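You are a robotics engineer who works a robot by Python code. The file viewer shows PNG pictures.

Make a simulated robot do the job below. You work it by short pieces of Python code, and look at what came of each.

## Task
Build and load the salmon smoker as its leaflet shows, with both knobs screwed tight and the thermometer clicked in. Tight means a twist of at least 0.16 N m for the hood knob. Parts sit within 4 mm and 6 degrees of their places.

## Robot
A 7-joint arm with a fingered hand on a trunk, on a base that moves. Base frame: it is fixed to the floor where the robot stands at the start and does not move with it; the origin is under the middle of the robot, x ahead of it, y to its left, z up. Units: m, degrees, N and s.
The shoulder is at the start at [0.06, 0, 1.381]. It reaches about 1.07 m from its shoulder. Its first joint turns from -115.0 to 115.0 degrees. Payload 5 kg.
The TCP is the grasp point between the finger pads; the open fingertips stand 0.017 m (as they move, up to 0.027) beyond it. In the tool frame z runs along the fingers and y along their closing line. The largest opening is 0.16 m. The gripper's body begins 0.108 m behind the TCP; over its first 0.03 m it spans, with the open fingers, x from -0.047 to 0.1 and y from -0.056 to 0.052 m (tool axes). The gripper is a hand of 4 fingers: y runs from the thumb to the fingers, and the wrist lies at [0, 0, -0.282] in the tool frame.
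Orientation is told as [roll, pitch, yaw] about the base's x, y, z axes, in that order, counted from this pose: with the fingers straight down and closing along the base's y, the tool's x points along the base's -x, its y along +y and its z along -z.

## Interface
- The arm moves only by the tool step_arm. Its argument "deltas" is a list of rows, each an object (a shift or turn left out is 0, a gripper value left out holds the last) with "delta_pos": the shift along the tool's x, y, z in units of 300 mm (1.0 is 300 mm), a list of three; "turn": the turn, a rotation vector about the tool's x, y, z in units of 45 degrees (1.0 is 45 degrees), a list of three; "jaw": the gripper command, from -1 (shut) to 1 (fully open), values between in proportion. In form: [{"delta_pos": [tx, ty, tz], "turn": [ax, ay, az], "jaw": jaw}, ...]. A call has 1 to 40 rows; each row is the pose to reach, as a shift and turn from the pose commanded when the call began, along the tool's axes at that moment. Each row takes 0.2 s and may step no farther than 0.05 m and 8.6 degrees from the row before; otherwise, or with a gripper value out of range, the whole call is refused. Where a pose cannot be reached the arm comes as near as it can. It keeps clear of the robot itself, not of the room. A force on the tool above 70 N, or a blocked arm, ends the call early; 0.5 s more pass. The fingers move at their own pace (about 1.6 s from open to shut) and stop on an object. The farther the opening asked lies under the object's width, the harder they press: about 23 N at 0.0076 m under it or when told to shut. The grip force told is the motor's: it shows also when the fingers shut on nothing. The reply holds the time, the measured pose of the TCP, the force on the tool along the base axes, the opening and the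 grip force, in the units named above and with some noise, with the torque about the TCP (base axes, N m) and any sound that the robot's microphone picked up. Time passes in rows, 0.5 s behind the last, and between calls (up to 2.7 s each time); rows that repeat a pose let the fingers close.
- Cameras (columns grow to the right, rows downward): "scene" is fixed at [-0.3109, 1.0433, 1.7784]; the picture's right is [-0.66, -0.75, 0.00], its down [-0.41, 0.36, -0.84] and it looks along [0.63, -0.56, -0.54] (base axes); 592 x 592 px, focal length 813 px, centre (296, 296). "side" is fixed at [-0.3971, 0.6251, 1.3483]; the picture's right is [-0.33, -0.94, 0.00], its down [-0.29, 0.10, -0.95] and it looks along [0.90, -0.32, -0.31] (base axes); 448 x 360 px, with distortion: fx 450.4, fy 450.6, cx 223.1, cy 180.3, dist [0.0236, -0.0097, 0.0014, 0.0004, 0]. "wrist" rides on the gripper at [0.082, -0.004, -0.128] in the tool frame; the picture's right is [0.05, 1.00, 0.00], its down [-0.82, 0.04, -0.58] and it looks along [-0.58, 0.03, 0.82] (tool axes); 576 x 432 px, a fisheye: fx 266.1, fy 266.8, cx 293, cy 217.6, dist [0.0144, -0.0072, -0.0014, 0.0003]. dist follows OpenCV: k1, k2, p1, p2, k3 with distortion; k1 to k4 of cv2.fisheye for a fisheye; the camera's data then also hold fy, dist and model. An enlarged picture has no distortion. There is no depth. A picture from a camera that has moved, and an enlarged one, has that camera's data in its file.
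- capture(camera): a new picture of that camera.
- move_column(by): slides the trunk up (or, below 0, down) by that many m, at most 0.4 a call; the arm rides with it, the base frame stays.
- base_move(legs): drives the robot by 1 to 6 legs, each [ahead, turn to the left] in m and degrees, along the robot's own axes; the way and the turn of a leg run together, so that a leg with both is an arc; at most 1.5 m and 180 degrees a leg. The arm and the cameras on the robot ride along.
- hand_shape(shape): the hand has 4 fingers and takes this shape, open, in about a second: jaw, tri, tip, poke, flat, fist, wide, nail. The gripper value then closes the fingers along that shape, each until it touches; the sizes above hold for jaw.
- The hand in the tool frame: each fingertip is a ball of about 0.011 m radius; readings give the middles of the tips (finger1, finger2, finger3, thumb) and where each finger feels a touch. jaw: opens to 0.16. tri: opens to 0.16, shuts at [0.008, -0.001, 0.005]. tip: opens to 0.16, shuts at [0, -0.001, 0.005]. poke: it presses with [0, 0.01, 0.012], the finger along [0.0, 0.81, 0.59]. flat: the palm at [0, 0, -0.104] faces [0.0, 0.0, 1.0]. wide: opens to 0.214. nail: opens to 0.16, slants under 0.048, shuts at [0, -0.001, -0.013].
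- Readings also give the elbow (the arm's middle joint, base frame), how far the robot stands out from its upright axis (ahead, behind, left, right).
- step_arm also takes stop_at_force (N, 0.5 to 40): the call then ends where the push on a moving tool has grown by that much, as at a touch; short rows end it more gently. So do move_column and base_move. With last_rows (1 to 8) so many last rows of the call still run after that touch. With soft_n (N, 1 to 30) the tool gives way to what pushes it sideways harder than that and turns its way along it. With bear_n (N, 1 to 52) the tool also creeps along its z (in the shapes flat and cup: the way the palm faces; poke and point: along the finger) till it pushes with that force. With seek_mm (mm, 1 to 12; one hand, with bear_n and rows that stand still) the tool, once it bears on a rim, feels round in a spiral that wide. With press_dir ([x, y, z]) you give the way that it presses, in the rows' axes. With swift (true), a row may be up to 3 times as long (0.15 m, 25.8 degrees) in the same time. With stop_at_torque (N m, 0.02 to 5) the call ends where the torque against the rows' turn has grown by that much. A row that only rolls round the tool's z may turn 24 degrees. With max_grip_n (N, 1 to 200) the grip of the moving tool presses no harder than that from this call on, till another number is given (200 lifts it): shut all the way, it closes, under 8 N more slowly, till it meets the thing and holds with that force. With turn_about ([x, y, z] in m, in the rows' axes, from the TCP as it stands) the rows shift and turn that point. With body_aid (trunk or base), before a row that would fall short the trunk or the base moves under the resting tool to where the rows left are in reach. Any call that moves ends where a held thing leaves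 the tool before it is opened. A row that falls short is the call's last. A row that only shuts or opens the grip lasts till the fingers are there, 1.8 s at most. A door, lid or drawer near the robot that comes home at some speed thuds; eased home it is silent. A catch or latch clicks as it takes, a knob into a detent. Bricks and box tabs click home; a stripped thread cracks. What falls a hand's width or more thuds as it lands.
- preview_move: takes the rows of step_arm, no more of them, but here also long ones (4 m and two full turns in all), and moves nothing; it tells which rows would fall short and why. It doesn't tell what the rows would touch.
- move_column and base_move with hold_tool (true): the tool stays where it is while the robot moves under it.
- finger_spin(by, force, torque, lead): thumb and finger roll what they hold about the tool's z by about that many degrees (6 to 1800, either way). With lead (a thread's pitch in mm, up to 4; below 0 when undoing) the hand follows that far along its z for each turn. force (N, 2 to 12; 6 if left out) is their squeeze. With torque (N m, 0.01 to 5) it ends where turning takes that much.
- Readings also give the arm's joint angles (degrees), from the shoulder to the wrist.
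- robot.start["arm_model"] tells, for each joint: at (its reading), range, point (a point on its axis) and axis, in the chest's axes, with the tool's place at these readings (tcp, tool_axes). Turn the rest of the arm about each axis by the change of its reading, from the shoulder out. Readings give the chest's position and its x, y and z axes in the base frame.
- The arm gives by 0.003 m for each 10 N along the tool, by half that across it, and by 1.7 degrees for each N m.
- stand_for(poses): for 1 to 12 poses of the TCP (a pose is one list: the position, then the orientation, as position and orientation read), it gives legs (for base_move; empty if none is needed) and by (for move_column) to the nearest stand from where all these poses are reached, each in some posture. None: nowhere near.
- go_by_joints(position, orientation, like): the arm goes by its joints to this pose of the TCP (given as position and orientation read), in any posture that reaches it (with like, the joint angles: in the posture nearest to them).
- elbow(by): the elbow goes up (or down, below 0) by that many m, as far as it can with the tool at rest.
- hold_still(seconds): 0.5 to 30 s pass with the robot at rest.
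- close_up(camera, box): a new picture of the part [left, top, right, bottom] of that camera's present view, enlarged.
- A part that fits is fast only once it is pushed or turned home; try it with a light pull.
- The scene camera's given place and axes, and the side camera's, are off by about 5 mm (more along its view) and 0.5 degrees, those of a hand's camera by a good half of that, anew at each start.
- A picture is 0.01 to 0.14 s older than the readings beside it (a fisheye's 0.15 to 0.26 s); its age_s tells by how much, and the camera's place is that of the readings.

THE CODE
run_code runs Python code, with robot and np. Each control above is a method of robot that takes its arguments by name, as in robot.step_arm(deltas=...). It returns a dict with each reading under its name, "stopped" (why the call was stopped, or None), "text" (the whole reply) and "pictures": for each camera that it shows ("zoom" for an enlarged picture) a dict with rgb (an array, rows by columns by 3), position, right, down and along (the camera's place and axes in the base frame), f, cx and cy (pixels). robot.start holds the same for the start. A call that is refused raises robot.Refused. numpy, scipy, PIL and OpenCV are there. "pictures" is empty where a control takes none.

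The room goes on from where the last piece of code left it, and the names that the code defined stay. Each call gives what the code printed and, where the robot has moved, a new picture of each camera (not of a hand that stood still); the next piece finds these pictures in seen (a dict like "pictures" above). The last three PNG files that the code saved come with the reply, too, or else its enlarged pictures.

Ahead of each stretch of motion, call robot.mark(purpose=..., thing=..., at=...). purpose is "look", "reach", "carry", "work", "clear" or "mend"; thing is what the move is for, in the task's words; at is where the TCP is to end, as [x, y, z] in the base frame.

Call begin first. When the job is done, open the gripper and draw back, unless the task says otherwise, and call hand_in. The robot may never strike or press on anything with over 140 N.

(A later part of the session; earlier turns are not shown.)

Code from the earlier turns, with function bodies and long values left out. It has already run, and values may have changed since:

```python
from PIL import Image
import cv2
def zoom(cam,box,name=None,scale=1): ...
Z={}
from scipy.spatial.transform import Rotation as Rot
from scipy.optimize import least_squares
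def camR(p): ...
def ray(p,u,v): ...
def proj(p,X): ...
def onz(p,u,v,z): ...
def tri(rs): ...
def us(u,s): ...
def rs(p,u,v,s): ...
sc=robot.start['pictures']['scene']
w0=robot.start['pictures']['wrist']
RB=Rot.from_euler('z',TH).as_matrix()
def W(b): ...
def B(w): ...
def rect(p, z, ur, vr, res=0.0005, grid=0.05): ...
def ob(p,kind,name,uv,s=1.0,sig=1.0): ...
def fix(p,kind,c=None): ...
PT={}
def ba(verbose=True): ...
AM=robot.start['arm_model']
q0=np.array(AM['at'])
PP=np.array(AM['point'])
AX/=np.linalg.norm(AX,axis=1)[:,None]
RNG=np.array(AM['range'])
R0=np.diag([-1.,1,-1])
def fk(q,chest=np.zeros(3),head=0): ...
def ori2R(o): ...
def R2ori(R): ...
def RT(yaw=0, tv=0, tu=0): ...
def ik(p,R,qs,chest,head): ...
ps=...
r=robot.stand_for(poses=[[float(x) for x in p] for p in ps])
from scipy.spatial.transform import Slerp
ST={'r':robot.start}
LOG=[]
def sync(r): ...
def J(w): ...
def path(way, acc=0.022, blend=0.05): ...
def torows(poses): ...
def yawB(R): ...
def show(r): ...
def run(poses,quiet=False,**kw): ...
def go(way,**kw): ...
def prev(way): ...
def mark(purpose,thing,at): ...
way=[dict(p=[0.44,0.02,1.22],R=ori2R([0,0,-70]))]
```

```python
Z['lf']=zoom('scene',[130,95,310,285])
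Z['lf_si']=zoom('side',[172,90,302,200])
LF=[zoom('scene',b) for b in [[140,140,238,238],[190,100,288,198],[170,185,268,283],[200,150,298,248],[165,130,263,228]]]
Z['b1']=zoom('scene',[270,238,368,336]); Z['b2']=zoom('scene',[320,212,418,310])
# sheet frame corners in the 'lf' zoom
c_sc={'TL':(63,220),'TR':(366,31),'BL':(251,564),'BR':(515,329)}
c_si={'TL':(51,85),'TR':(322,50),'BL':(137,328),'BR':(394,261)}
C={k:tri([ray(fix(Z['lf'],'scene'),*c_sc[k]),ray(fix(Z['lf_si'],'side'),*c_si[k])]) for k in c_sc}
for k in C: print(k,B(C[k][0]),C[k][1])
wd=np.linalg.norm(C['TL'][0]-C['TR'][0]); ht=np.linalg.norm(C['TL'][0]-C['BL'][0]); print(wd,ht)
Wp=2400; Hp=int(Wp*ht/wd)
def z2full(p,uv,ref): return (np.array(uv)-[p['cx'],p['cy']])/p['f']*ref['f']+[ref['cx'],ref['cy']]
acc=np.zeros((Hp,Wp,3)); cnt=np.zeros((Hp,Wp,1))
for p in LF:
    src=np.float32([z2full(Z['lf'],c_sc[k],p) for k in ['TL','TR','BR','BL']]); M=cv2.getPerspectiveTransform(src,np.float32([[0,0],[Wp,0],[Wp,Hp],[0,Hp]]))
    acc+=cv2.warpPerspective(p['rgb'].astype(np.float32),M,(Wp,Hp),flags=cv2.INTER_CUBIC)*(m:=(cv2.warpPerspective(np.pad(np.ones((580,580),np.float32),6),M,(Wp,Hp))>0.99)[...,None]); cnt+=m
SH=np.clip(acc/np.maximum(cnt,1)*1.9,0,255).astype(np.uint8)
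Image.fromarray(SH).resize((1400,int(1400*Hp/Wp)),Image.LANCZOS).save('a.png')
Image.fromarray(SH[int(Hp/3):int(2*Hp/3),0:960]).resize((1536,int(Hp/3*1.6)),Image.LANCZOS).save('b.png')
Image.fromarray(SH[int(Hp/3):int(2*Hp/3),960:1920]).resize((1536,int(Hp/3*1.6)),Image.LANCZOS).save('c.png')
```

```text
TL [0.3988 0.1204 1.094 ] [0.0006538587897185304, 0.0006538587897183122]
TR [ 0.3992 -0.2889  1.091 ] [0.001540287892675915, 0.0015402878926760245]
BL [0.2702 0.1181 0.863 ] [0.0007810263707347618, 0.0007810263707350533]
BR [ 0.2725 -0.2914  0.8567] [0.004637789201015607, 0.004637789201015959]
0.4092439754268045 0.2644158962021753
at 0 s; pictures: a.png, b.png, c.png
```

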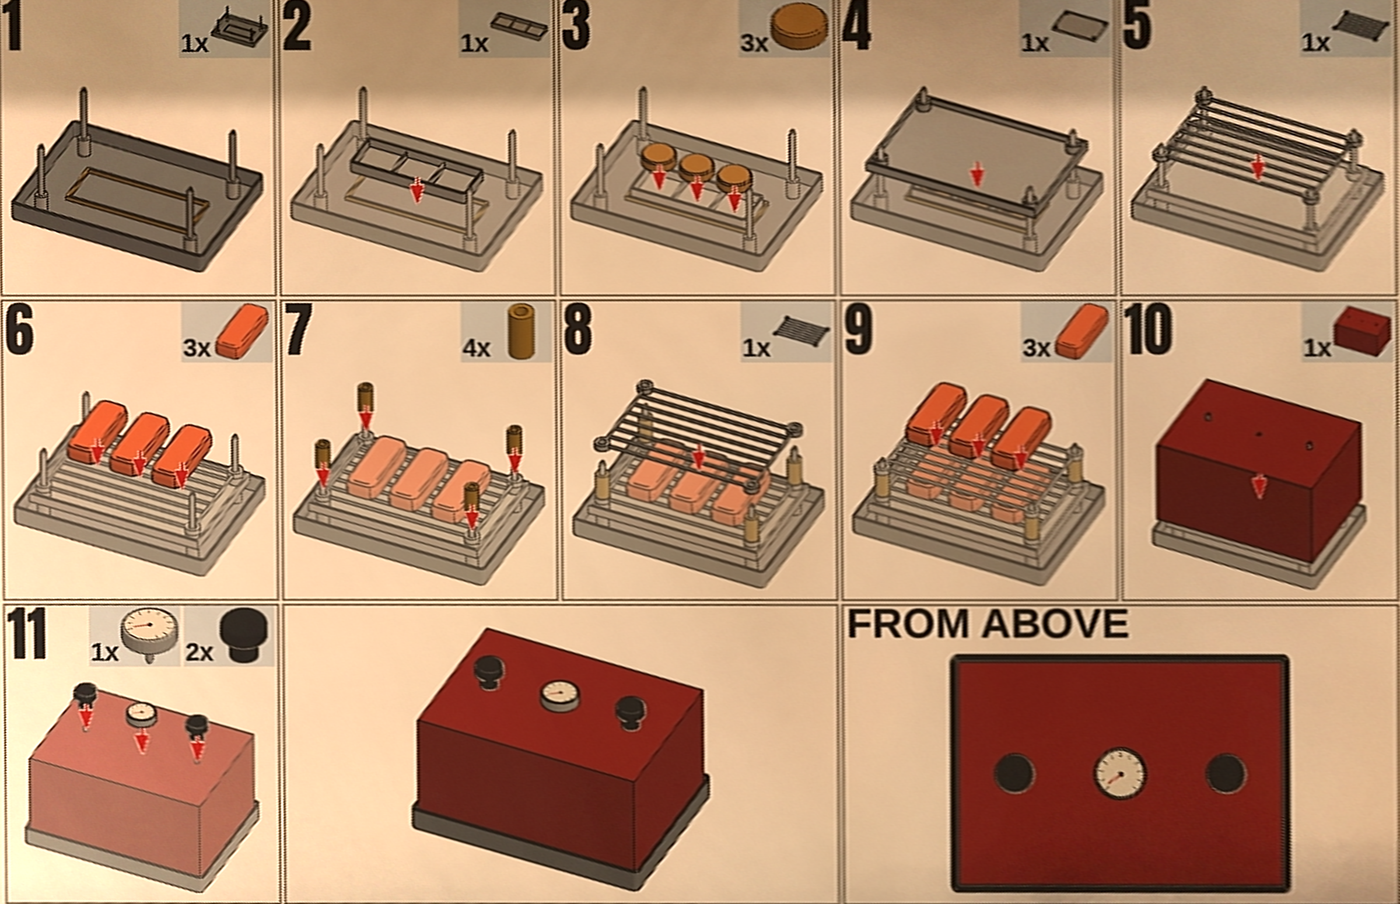

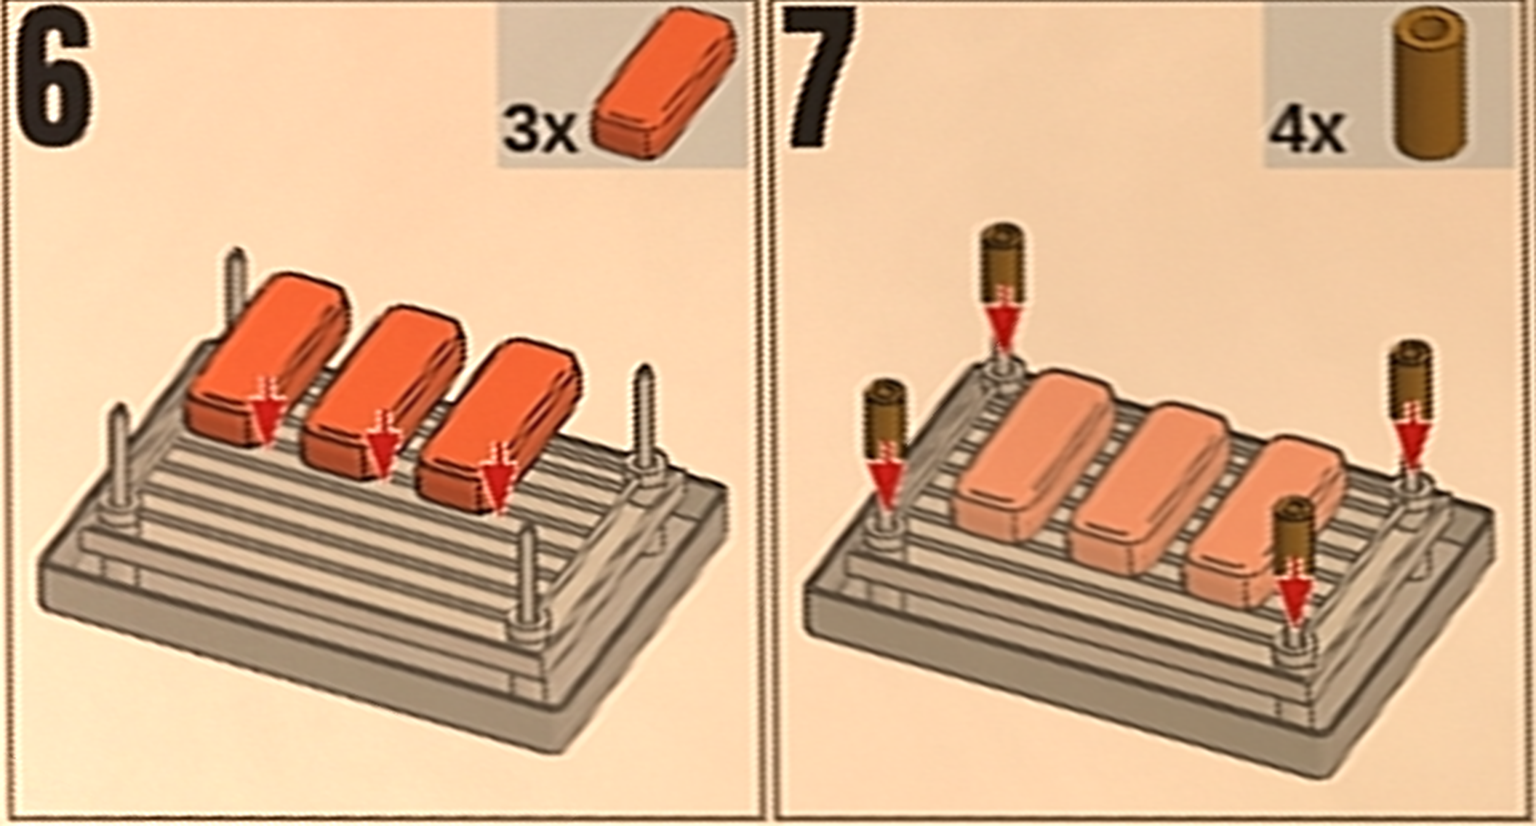

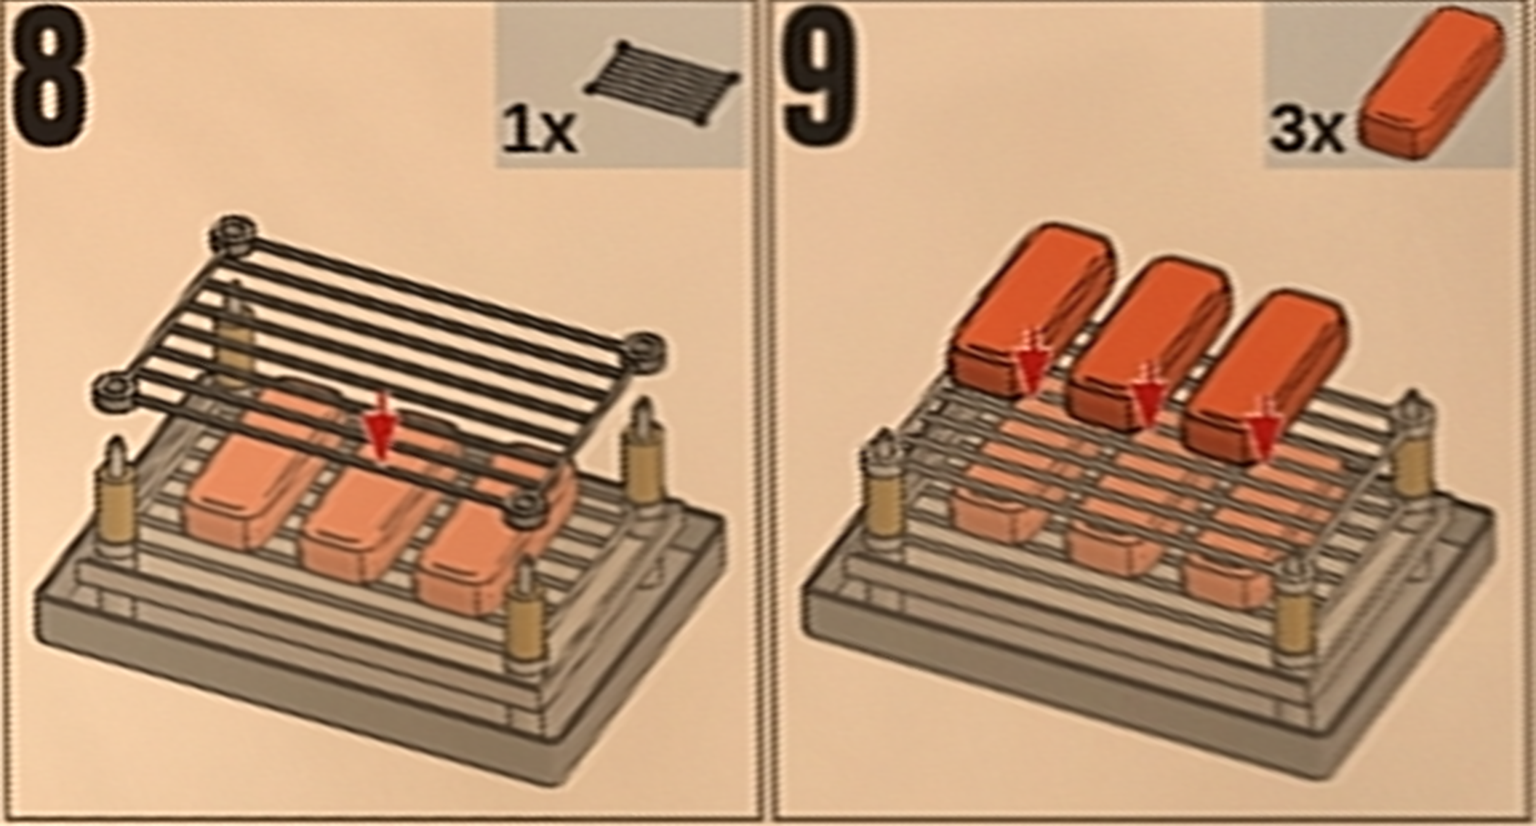

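```python
tg=W([-0.49,-0.01,0]); hd=np.degrees(np.arctan2(tg[1],tg[0])); dist=np.hypot(tg[0],tg[1]); print(tg,hd,dist)
mark('reach','chip tray',W([-0.05,0.01,1.06]))
r=go([dict(p=[0.44,0.02,1.22],R=ori2R([0,0,-84]))])
if not r['stopped']:
    r=robot.base_move(legs=[[0,float(hd)],[float(dist),0],[0,float(22.6-hd)]]); show(r); print(r['robot x, y, heading'],r['stands out'])
    if not r['stopped']:
        r=robot.move_column(by=-0.16); show(r); sync(r); ST['r']=r
```

```text
[ 0.2832 -0.214   0.    ] -37.084172698172274 0.35496052589904015
t 3.5 B [-0.2547  0.1446  1.2205] yaw -106.6 z [-0.005  0.003 -1.   ] F [0.6, 0.0, 0.4] T [0.02, -0.02, 0.0] w 0.1602 gf 0.0 stop None
   q [47.8, 10.8, 53.9, 129.9, -26.2, 52.0, -5.1] elb [-0.55  0.19  1.75] chestz 1.3813 ["joints allow a turn about the tool's z of: [180.0, -190.0]"]
t 10.2 B [-0.05    0.0024  1.22  ] yaw -85.0 z [ 0.  0. -1.] F [0.8, 0.7, 0.3] T [-0.02, 0.03, 0.05] w 0.1602 gf 0.0 stop None
   q [48.0, 10.5, 54.0, 130.3, -25.7, 51.5, -5.4] elb [-0.35 -0.06  1.76] chestz 1.3805 []
[0.2814, -0.2158, 21.6] [0.547, 0.302, 0.345, 0.345]
t 12.7 B [-0.0514  0.002   1.0595] yaw -85.2 z [ 0.    -0.002 -1.   ] F [0.4, -0.4, 0.0] T [0.03, -0.01, 0.03] w 0.1602 gf 0.2 stop None
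   q [47.8, 10.4, 53.8, 130.2, -25.6, 51.5, -5.5] elb [-0.35 -0.06  1.6 ] chestz 1.2209 []
at 13 s; pictures: scene, wrist, side
```

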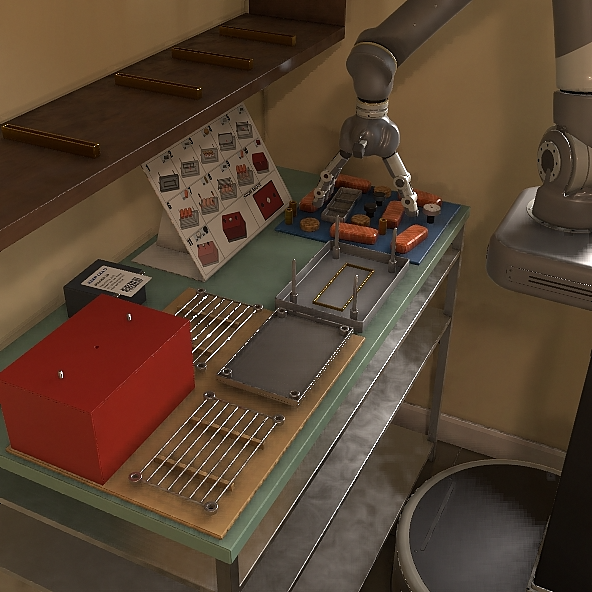

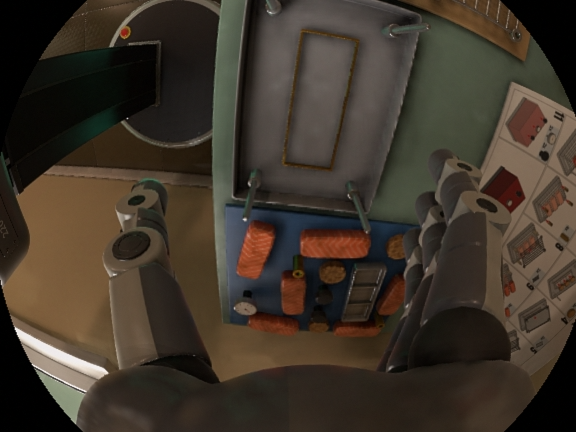

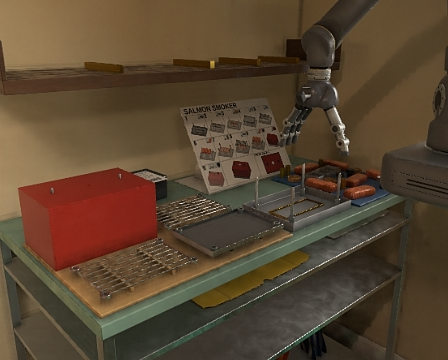

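```python
Z['w1a']=zoom('wrist',[220,0,440,165],'a.png',2)
Z['w1b']=zoom('wrist',[220,160,420,310],'b.png',2)
Z['w1c']=zoom('wrist',[280,235,420,340],'c.png',2)
print({a:b for a,b in Z['w1a'].items() if a!='rgb'}); print({a:b for a,b in seen['wrist'].items() if a!='rgb'})
print(ST['r']['position'],ST['r']['orientation'],ST['r']['fingertips'])
```

```text
{'position': array([0.6428, 0.0364, 1.1881]), 'right': array([0.8627, 0.5057, 0.0018]), 'down': array([ 0.4125, -0.7056,  0.5762]), 'along': array([ 0.2926, -0.4963, -0.8174]), 'f': 479.5, 'cx': 175.8, 'cy': 631.3, 'age_s': 0.163}
{'position': array([0.6428, 0.0364, 1.1881]), 'right': array([0.8627, 0.5057, 0.0018]), 'down': array([ 0.4125, -0.7056,  0.5762]), 'along': array([ 0.2926, -0.4963, -0.8174]), 'f': 266.1, 'cx': 293.0, 'cy': 217.6, 'fy': 266.8, 'dist': array([ 0.0144, -0.0072, -0.0014,  0.0003]), 'model': 'fisheye', 'age_s': 0.163}
[0.6835, -0.0344, 1.0595] [0.0, -0.1, -62.6] [[0.0304, 0.0898, 0.0057], [-0.0006, 0.0904, 0.0061], [-0.0303, 0.0896, 0.0052], [0.0003, -0.0922, 0.0036]]
at 13 s; pictures: a.png, b.png, c.png
```

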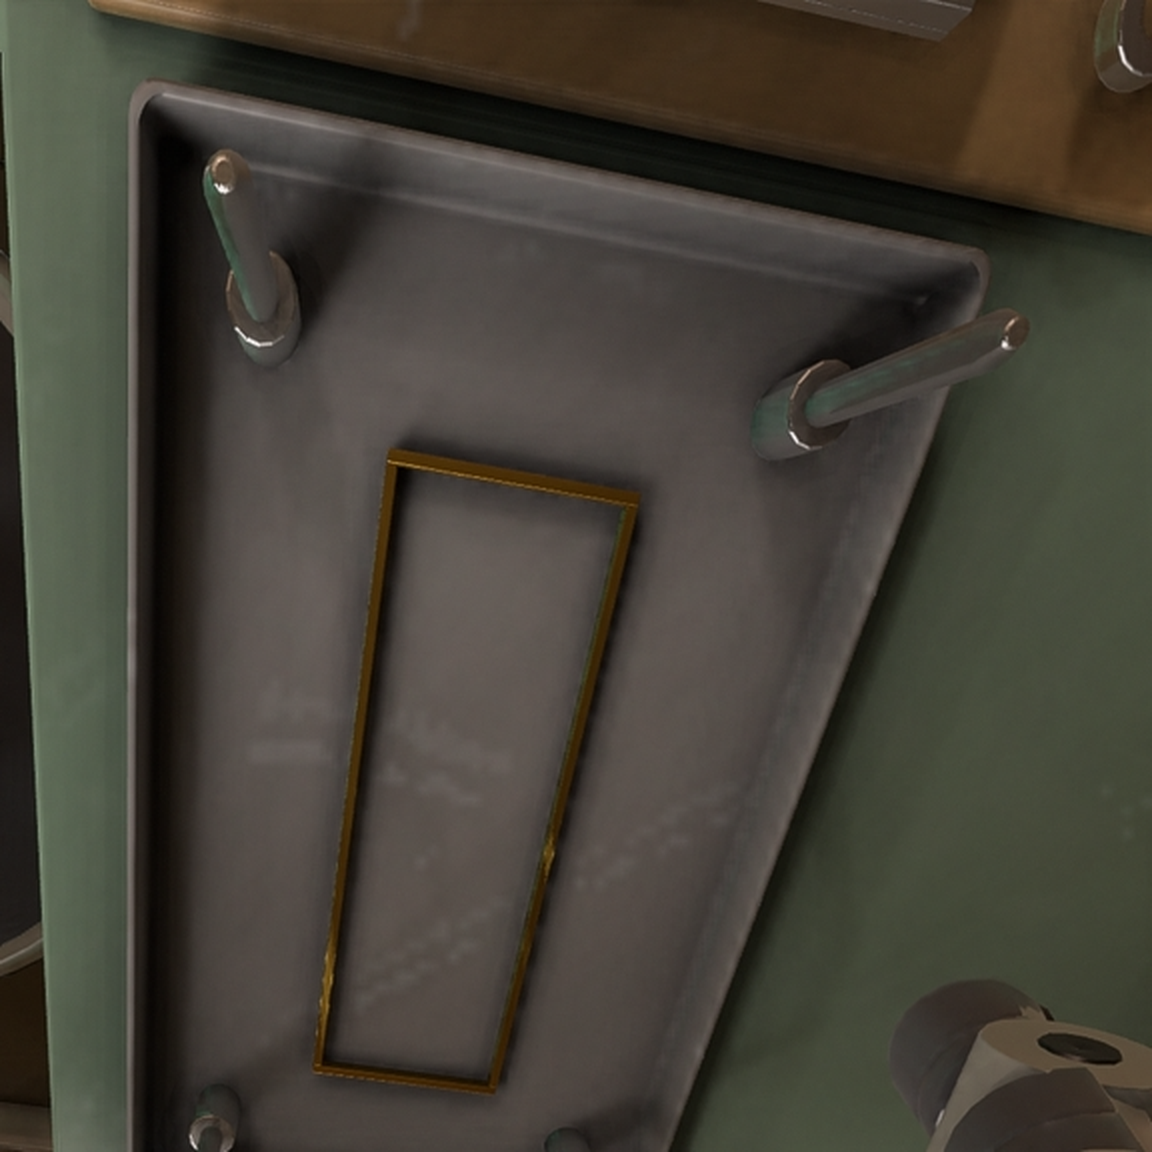

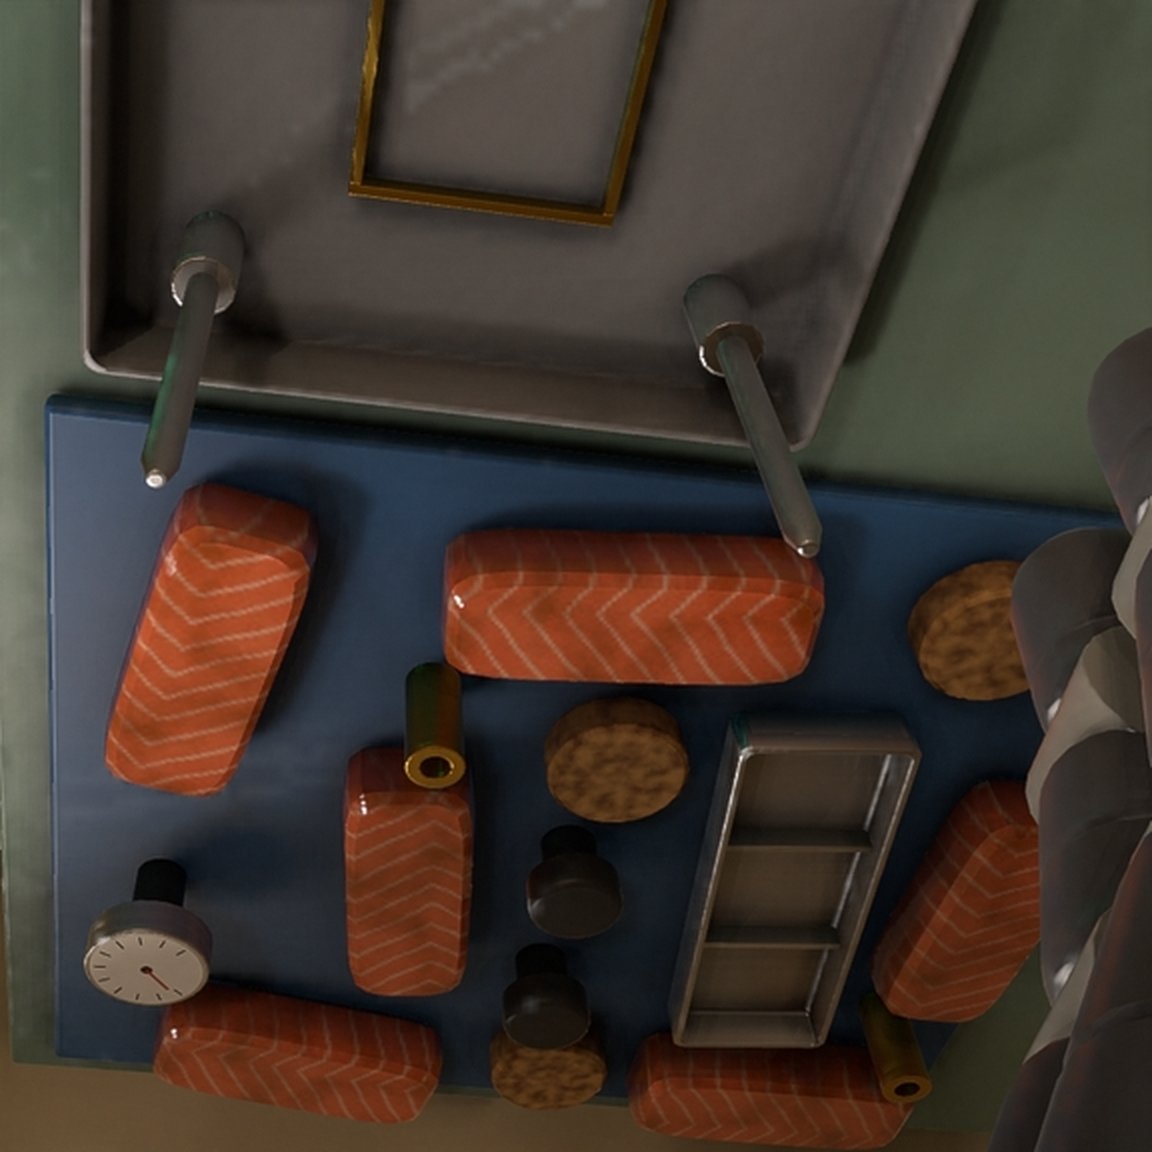

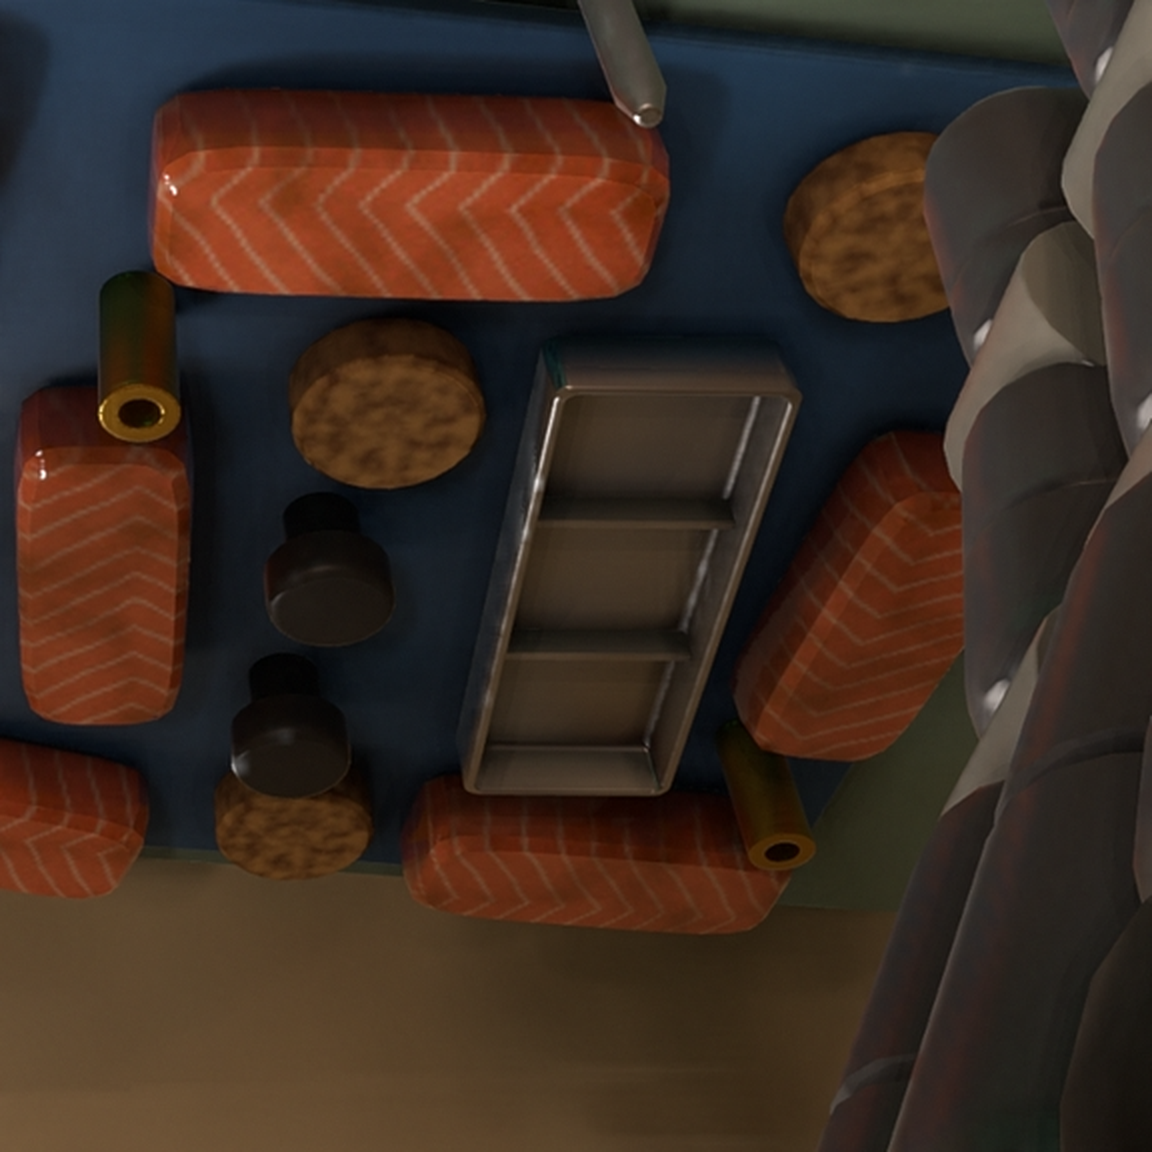

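```python
for k,uv in {'tipNL':(224,174),'tipFL':(1015,333),'frNL':(389,461),'frFL':(637,505),'frNR':(315,1073),'frFR':(494,1092)}.items(): ob(Z['w1a'],'wrist',k,uv,2,0.7)
for k,uv in {'tipNR':(155,479),'tipFR':(808,548),'frNR':(349,194),'frFR':(611,224),'sp4':(435,766),'th':(147,970),'sp3':(906,1088),'pk2':(617,774)}.items(): ob(Z['w1b'],'wrist',k,uv,2,0.7)
for k,uv in {'tipFR':(648,115),'sp4':(139,412),'sp3':(782,851),'pk2':(388,423),'kn1':(331,603),'kn2':(291,759)}.items(): ob(Z['w1c'],'wrist',k,uv,2,1.0)
ba()
for n in PT:
    if n[:2] in('ti','fr','sp','pk','kn','th','ct','ri','ma','sh'): print(n,B(PT[n]))
Z['h_sc']=zoom('scene',[305,115,425,235],'b.png',1.6)
Z['arm_si']=zoom('side',[260,0,448,160],'c.png',2.2)
Image.fromarray(rect(fix(Z['w1b'],'wrist'),PT['ctFL'][2],(-0.15,0.28),(-0.5,-0.1),0.0004)).save('a.png')
```

```text
{'scene': (array([ 3.6, -0.9,  1.5]), array([-0.15,  0.16, -0.2 ])), 'side': (array([-0.1, -0.2, -3.4]), array([ 0.29,  0.07, -0.16])), 'wrist': (array([ 1.1, -0.4,  0.2]), array([-0.11,  0.04,  0.41]))}
rms 0.6076672520684522 []
ctFL [ 0.1453 -0.2198  0.8814]
ctFR [ 0.1618 -0.3788  0.8815]
ctNL [ 0.0897 -0.2265  0.8815]
ctNR [ 0.1074 -0.386   0.8816]
frFL [0.014  0.1105 0.8649]
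frFR [ 0.0126 -0.0604  0.8649]
frNL [-0.0524  0.1108  0.865 ]
frNR [-0.0537 -0.0609  0.8651]
kn1 [ 0.0486 -0.2953  0.8921]
kn2 [ 0.0512 -0.3619  0.8921]
matNL [-0.1313 -0.1345  0.8634]
pk1 [ 0.1539 -0.1735  0.8799]
pk2 [ 0.0531 -0.2431  0.8799]
pk3 [ 0.0638 -0.4169  0.8799]
rimFL [0.0749 0.1587 0.8837]
rimNL [-0.1143  0.1599  0.8838]
rimNR [-0.1156 -0.1064  0.8838]
shB [ 0.2086 -0.4769  1.2283]
shT [ 0.2077 -0.4741  1.2569]
sp1 [ 0.2098 -0.1741  0.9003]
sp2 [ 0.2183 -0.2139  0.9003]
sp3 [ 0.19   -0.375   0.9002]
sp4 [-0.0096 -0.2249  0.9002]
th [-0.0924 -0.3319  0.9031]
tipFL [0.0467 0.1322 0.9666]
tipFR [ 0.0451 -0.0806  0.9667]
tipNL [-0.086   0.1329  0.9666]
tipNR [-0.0874 -0.0797  0.9667]
at 13 s; pictures: b.png, c.png, a.png
```

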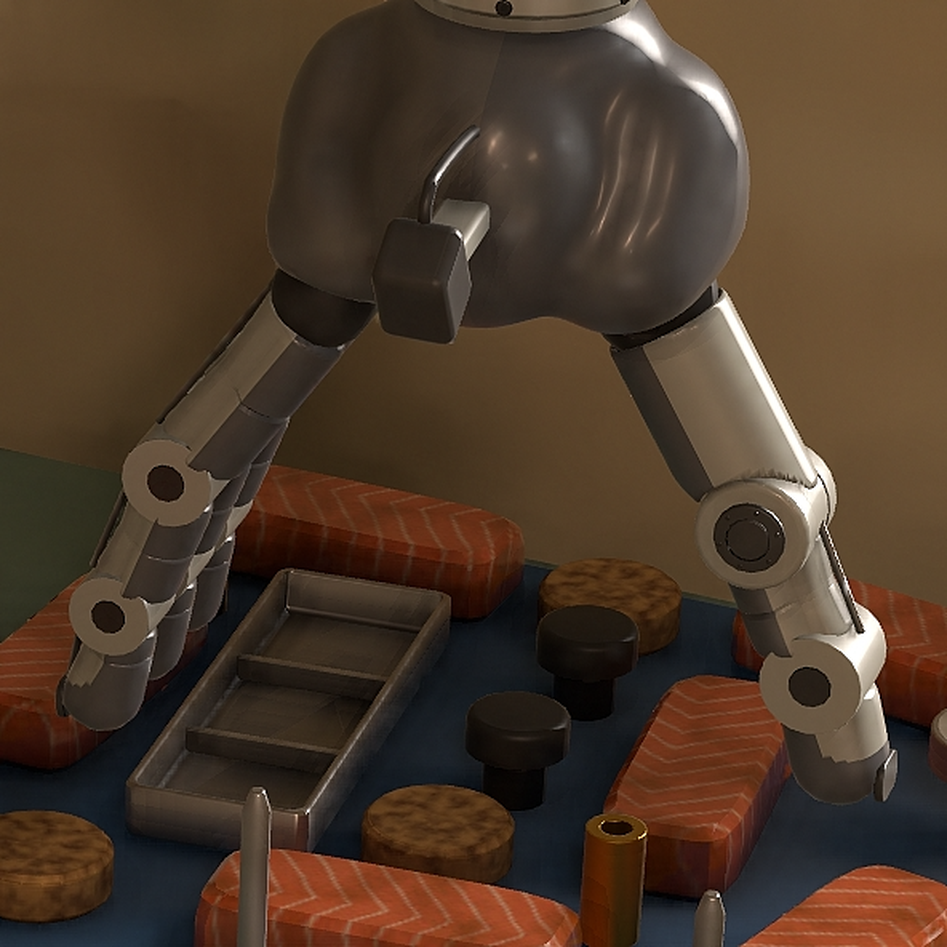

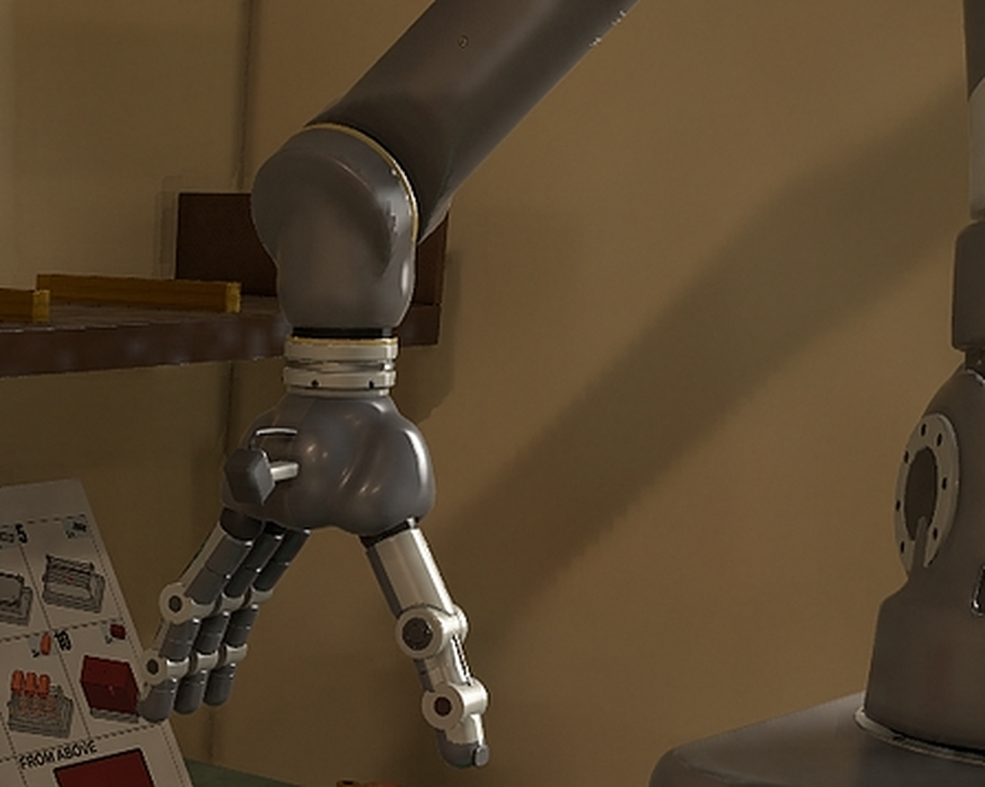

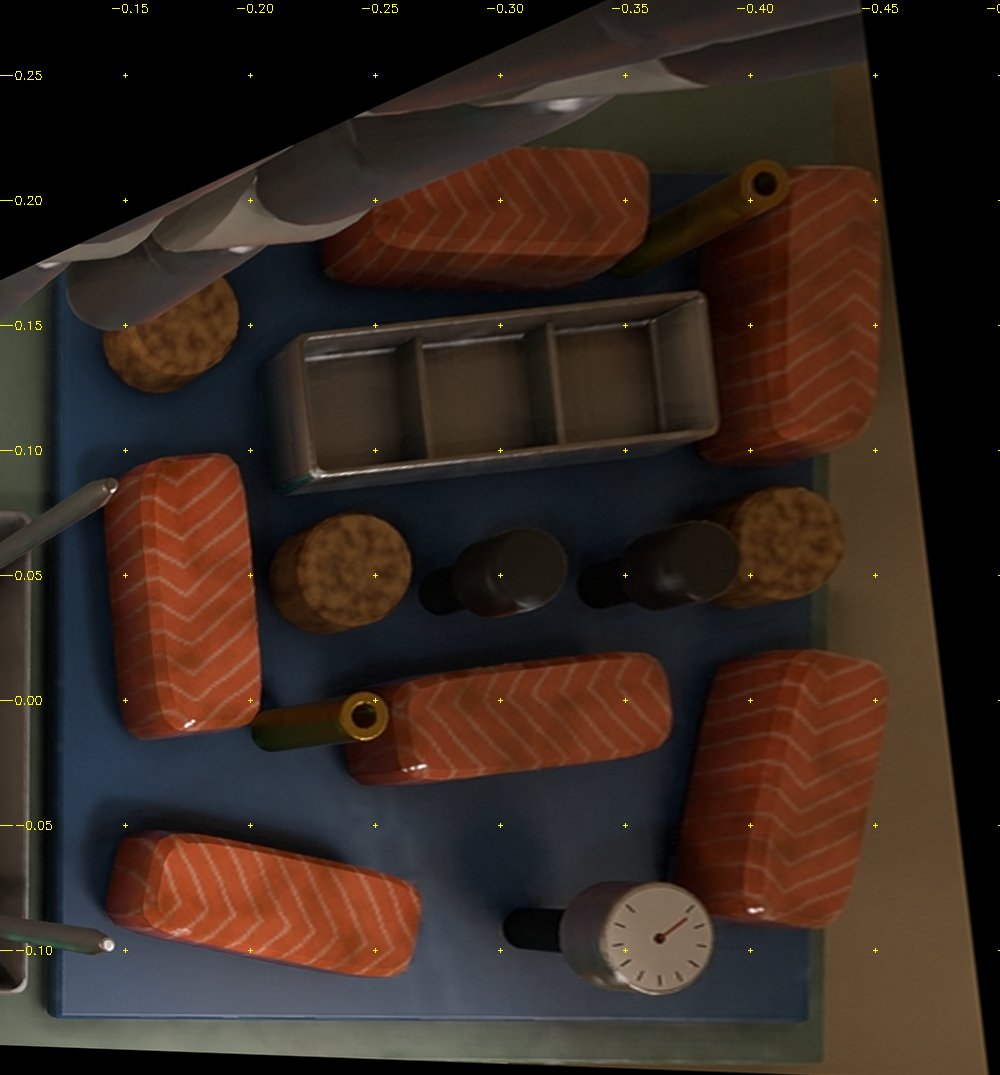

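```python
def toolpose(wp):
    # exact tool pose from the wrist picture's (nominal) pose
    Rc=camR(wp); R=Rc@MNT_R.T; return np.array(wp['position'])-R@MNT_p, R
Ra=np.array(AM['tool_axes']).T; Ra=Rot.from_matrix(Ra).as_matrix()
est=[]
for rr,wp in [(robot.start,w0),(LOG[0],LOG[0]['pictures'].get('wrist')),(ST['r'],seen['wrist'])]:
    if wp is None: continue
    R=ori2R(rr['orientation']); est.append((R.T@(wp['position']-np.array(rr['position'])),Rot.from_matrix(R.T@camR(wp)))); print(est[-1][0],est[-1][1].as_rotvec(degrees=True))
MNT_p=np.mean([e[0] for e in est],0); MNT_R=Rot.concatenate([e[1] for e in est]).mean().as_matrix()
def drawball(im,p,X,rad,s,col=(0,255,0)):
    d=X-p['position']; L=np.linalg.norm(d); d/=L; a=np.cross(d,[0.3,0.2,1]); a/=np.linalg.norm(a); b=np.cross(d,a)
    th=np.linspace(0,2*np.pi,24,endpoint=False); rr=rad*L/np.sqrt(L*L-rad*rad)
    for q in proj(p,X+rr*(np.outer(np.cos(th),a)+np.outer(np.sin(th),b))): cv2.circle(im,(int(round((q[0]+.5)*s-.5)),int(round((q[1]+.5)*s-.5))),1,col,-1)
def up(p,s,gain=1.0): return np.clip(cv2.resize(p['rgb'],None,fx=s,fy=s,interpolation=cv2.INTER_CUBIC)*gain,0,255).astype(np.uint8)
tp,tR=toolpose(seen['wrist']); print(tp,R2ori(tR))
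FT=np.array([[0.03,0.09,0.0060],[0,0.09,0.0060],[-0.03,0.09,0.0060],[0,-0.0922,0.0036]])
Z['f_sc']=zoom('scene',[310,140,422,252]); Z['f_si']=zoom('side',[276,105,356,169])
Z['f_w1']=zoom('wrist',[390,135,510,260]); Z['f_w2']=zoom('wrist',[100,160,200,260])
ims=[]
for k,kind,s in [('f_sc','scene',2),('f_si','side',2.5),('f_w1','wrist',1.2),('f_w2','wrist',1.2)]:
    im=up(Z[k],s,1.5)
    for f in FT: drawball(im,fix(Z[k],kind),tp+tR@f,0.011,s)
    ims.append(im)
Image.fromarray(ims[0]).save('a.png'); Image.fromarray(ims[1]).save('b.png'); Image.fromarray(np.hstack([ims[3],ims[2]])).save('c.png')
```

```text
[ 0.0817 -0.0047 -0.1285] [-28.0472 -26.7315  84.2141]
[ 0.0814 -0.0036 -0.1287] [-28.0686 -26.4893  84.0945]
[ 0.6842 -0.034   1.0595] [  0.0566  -0.0338 -62.5074]
at 13 s; pictures: a.png, b.png, c.png
```

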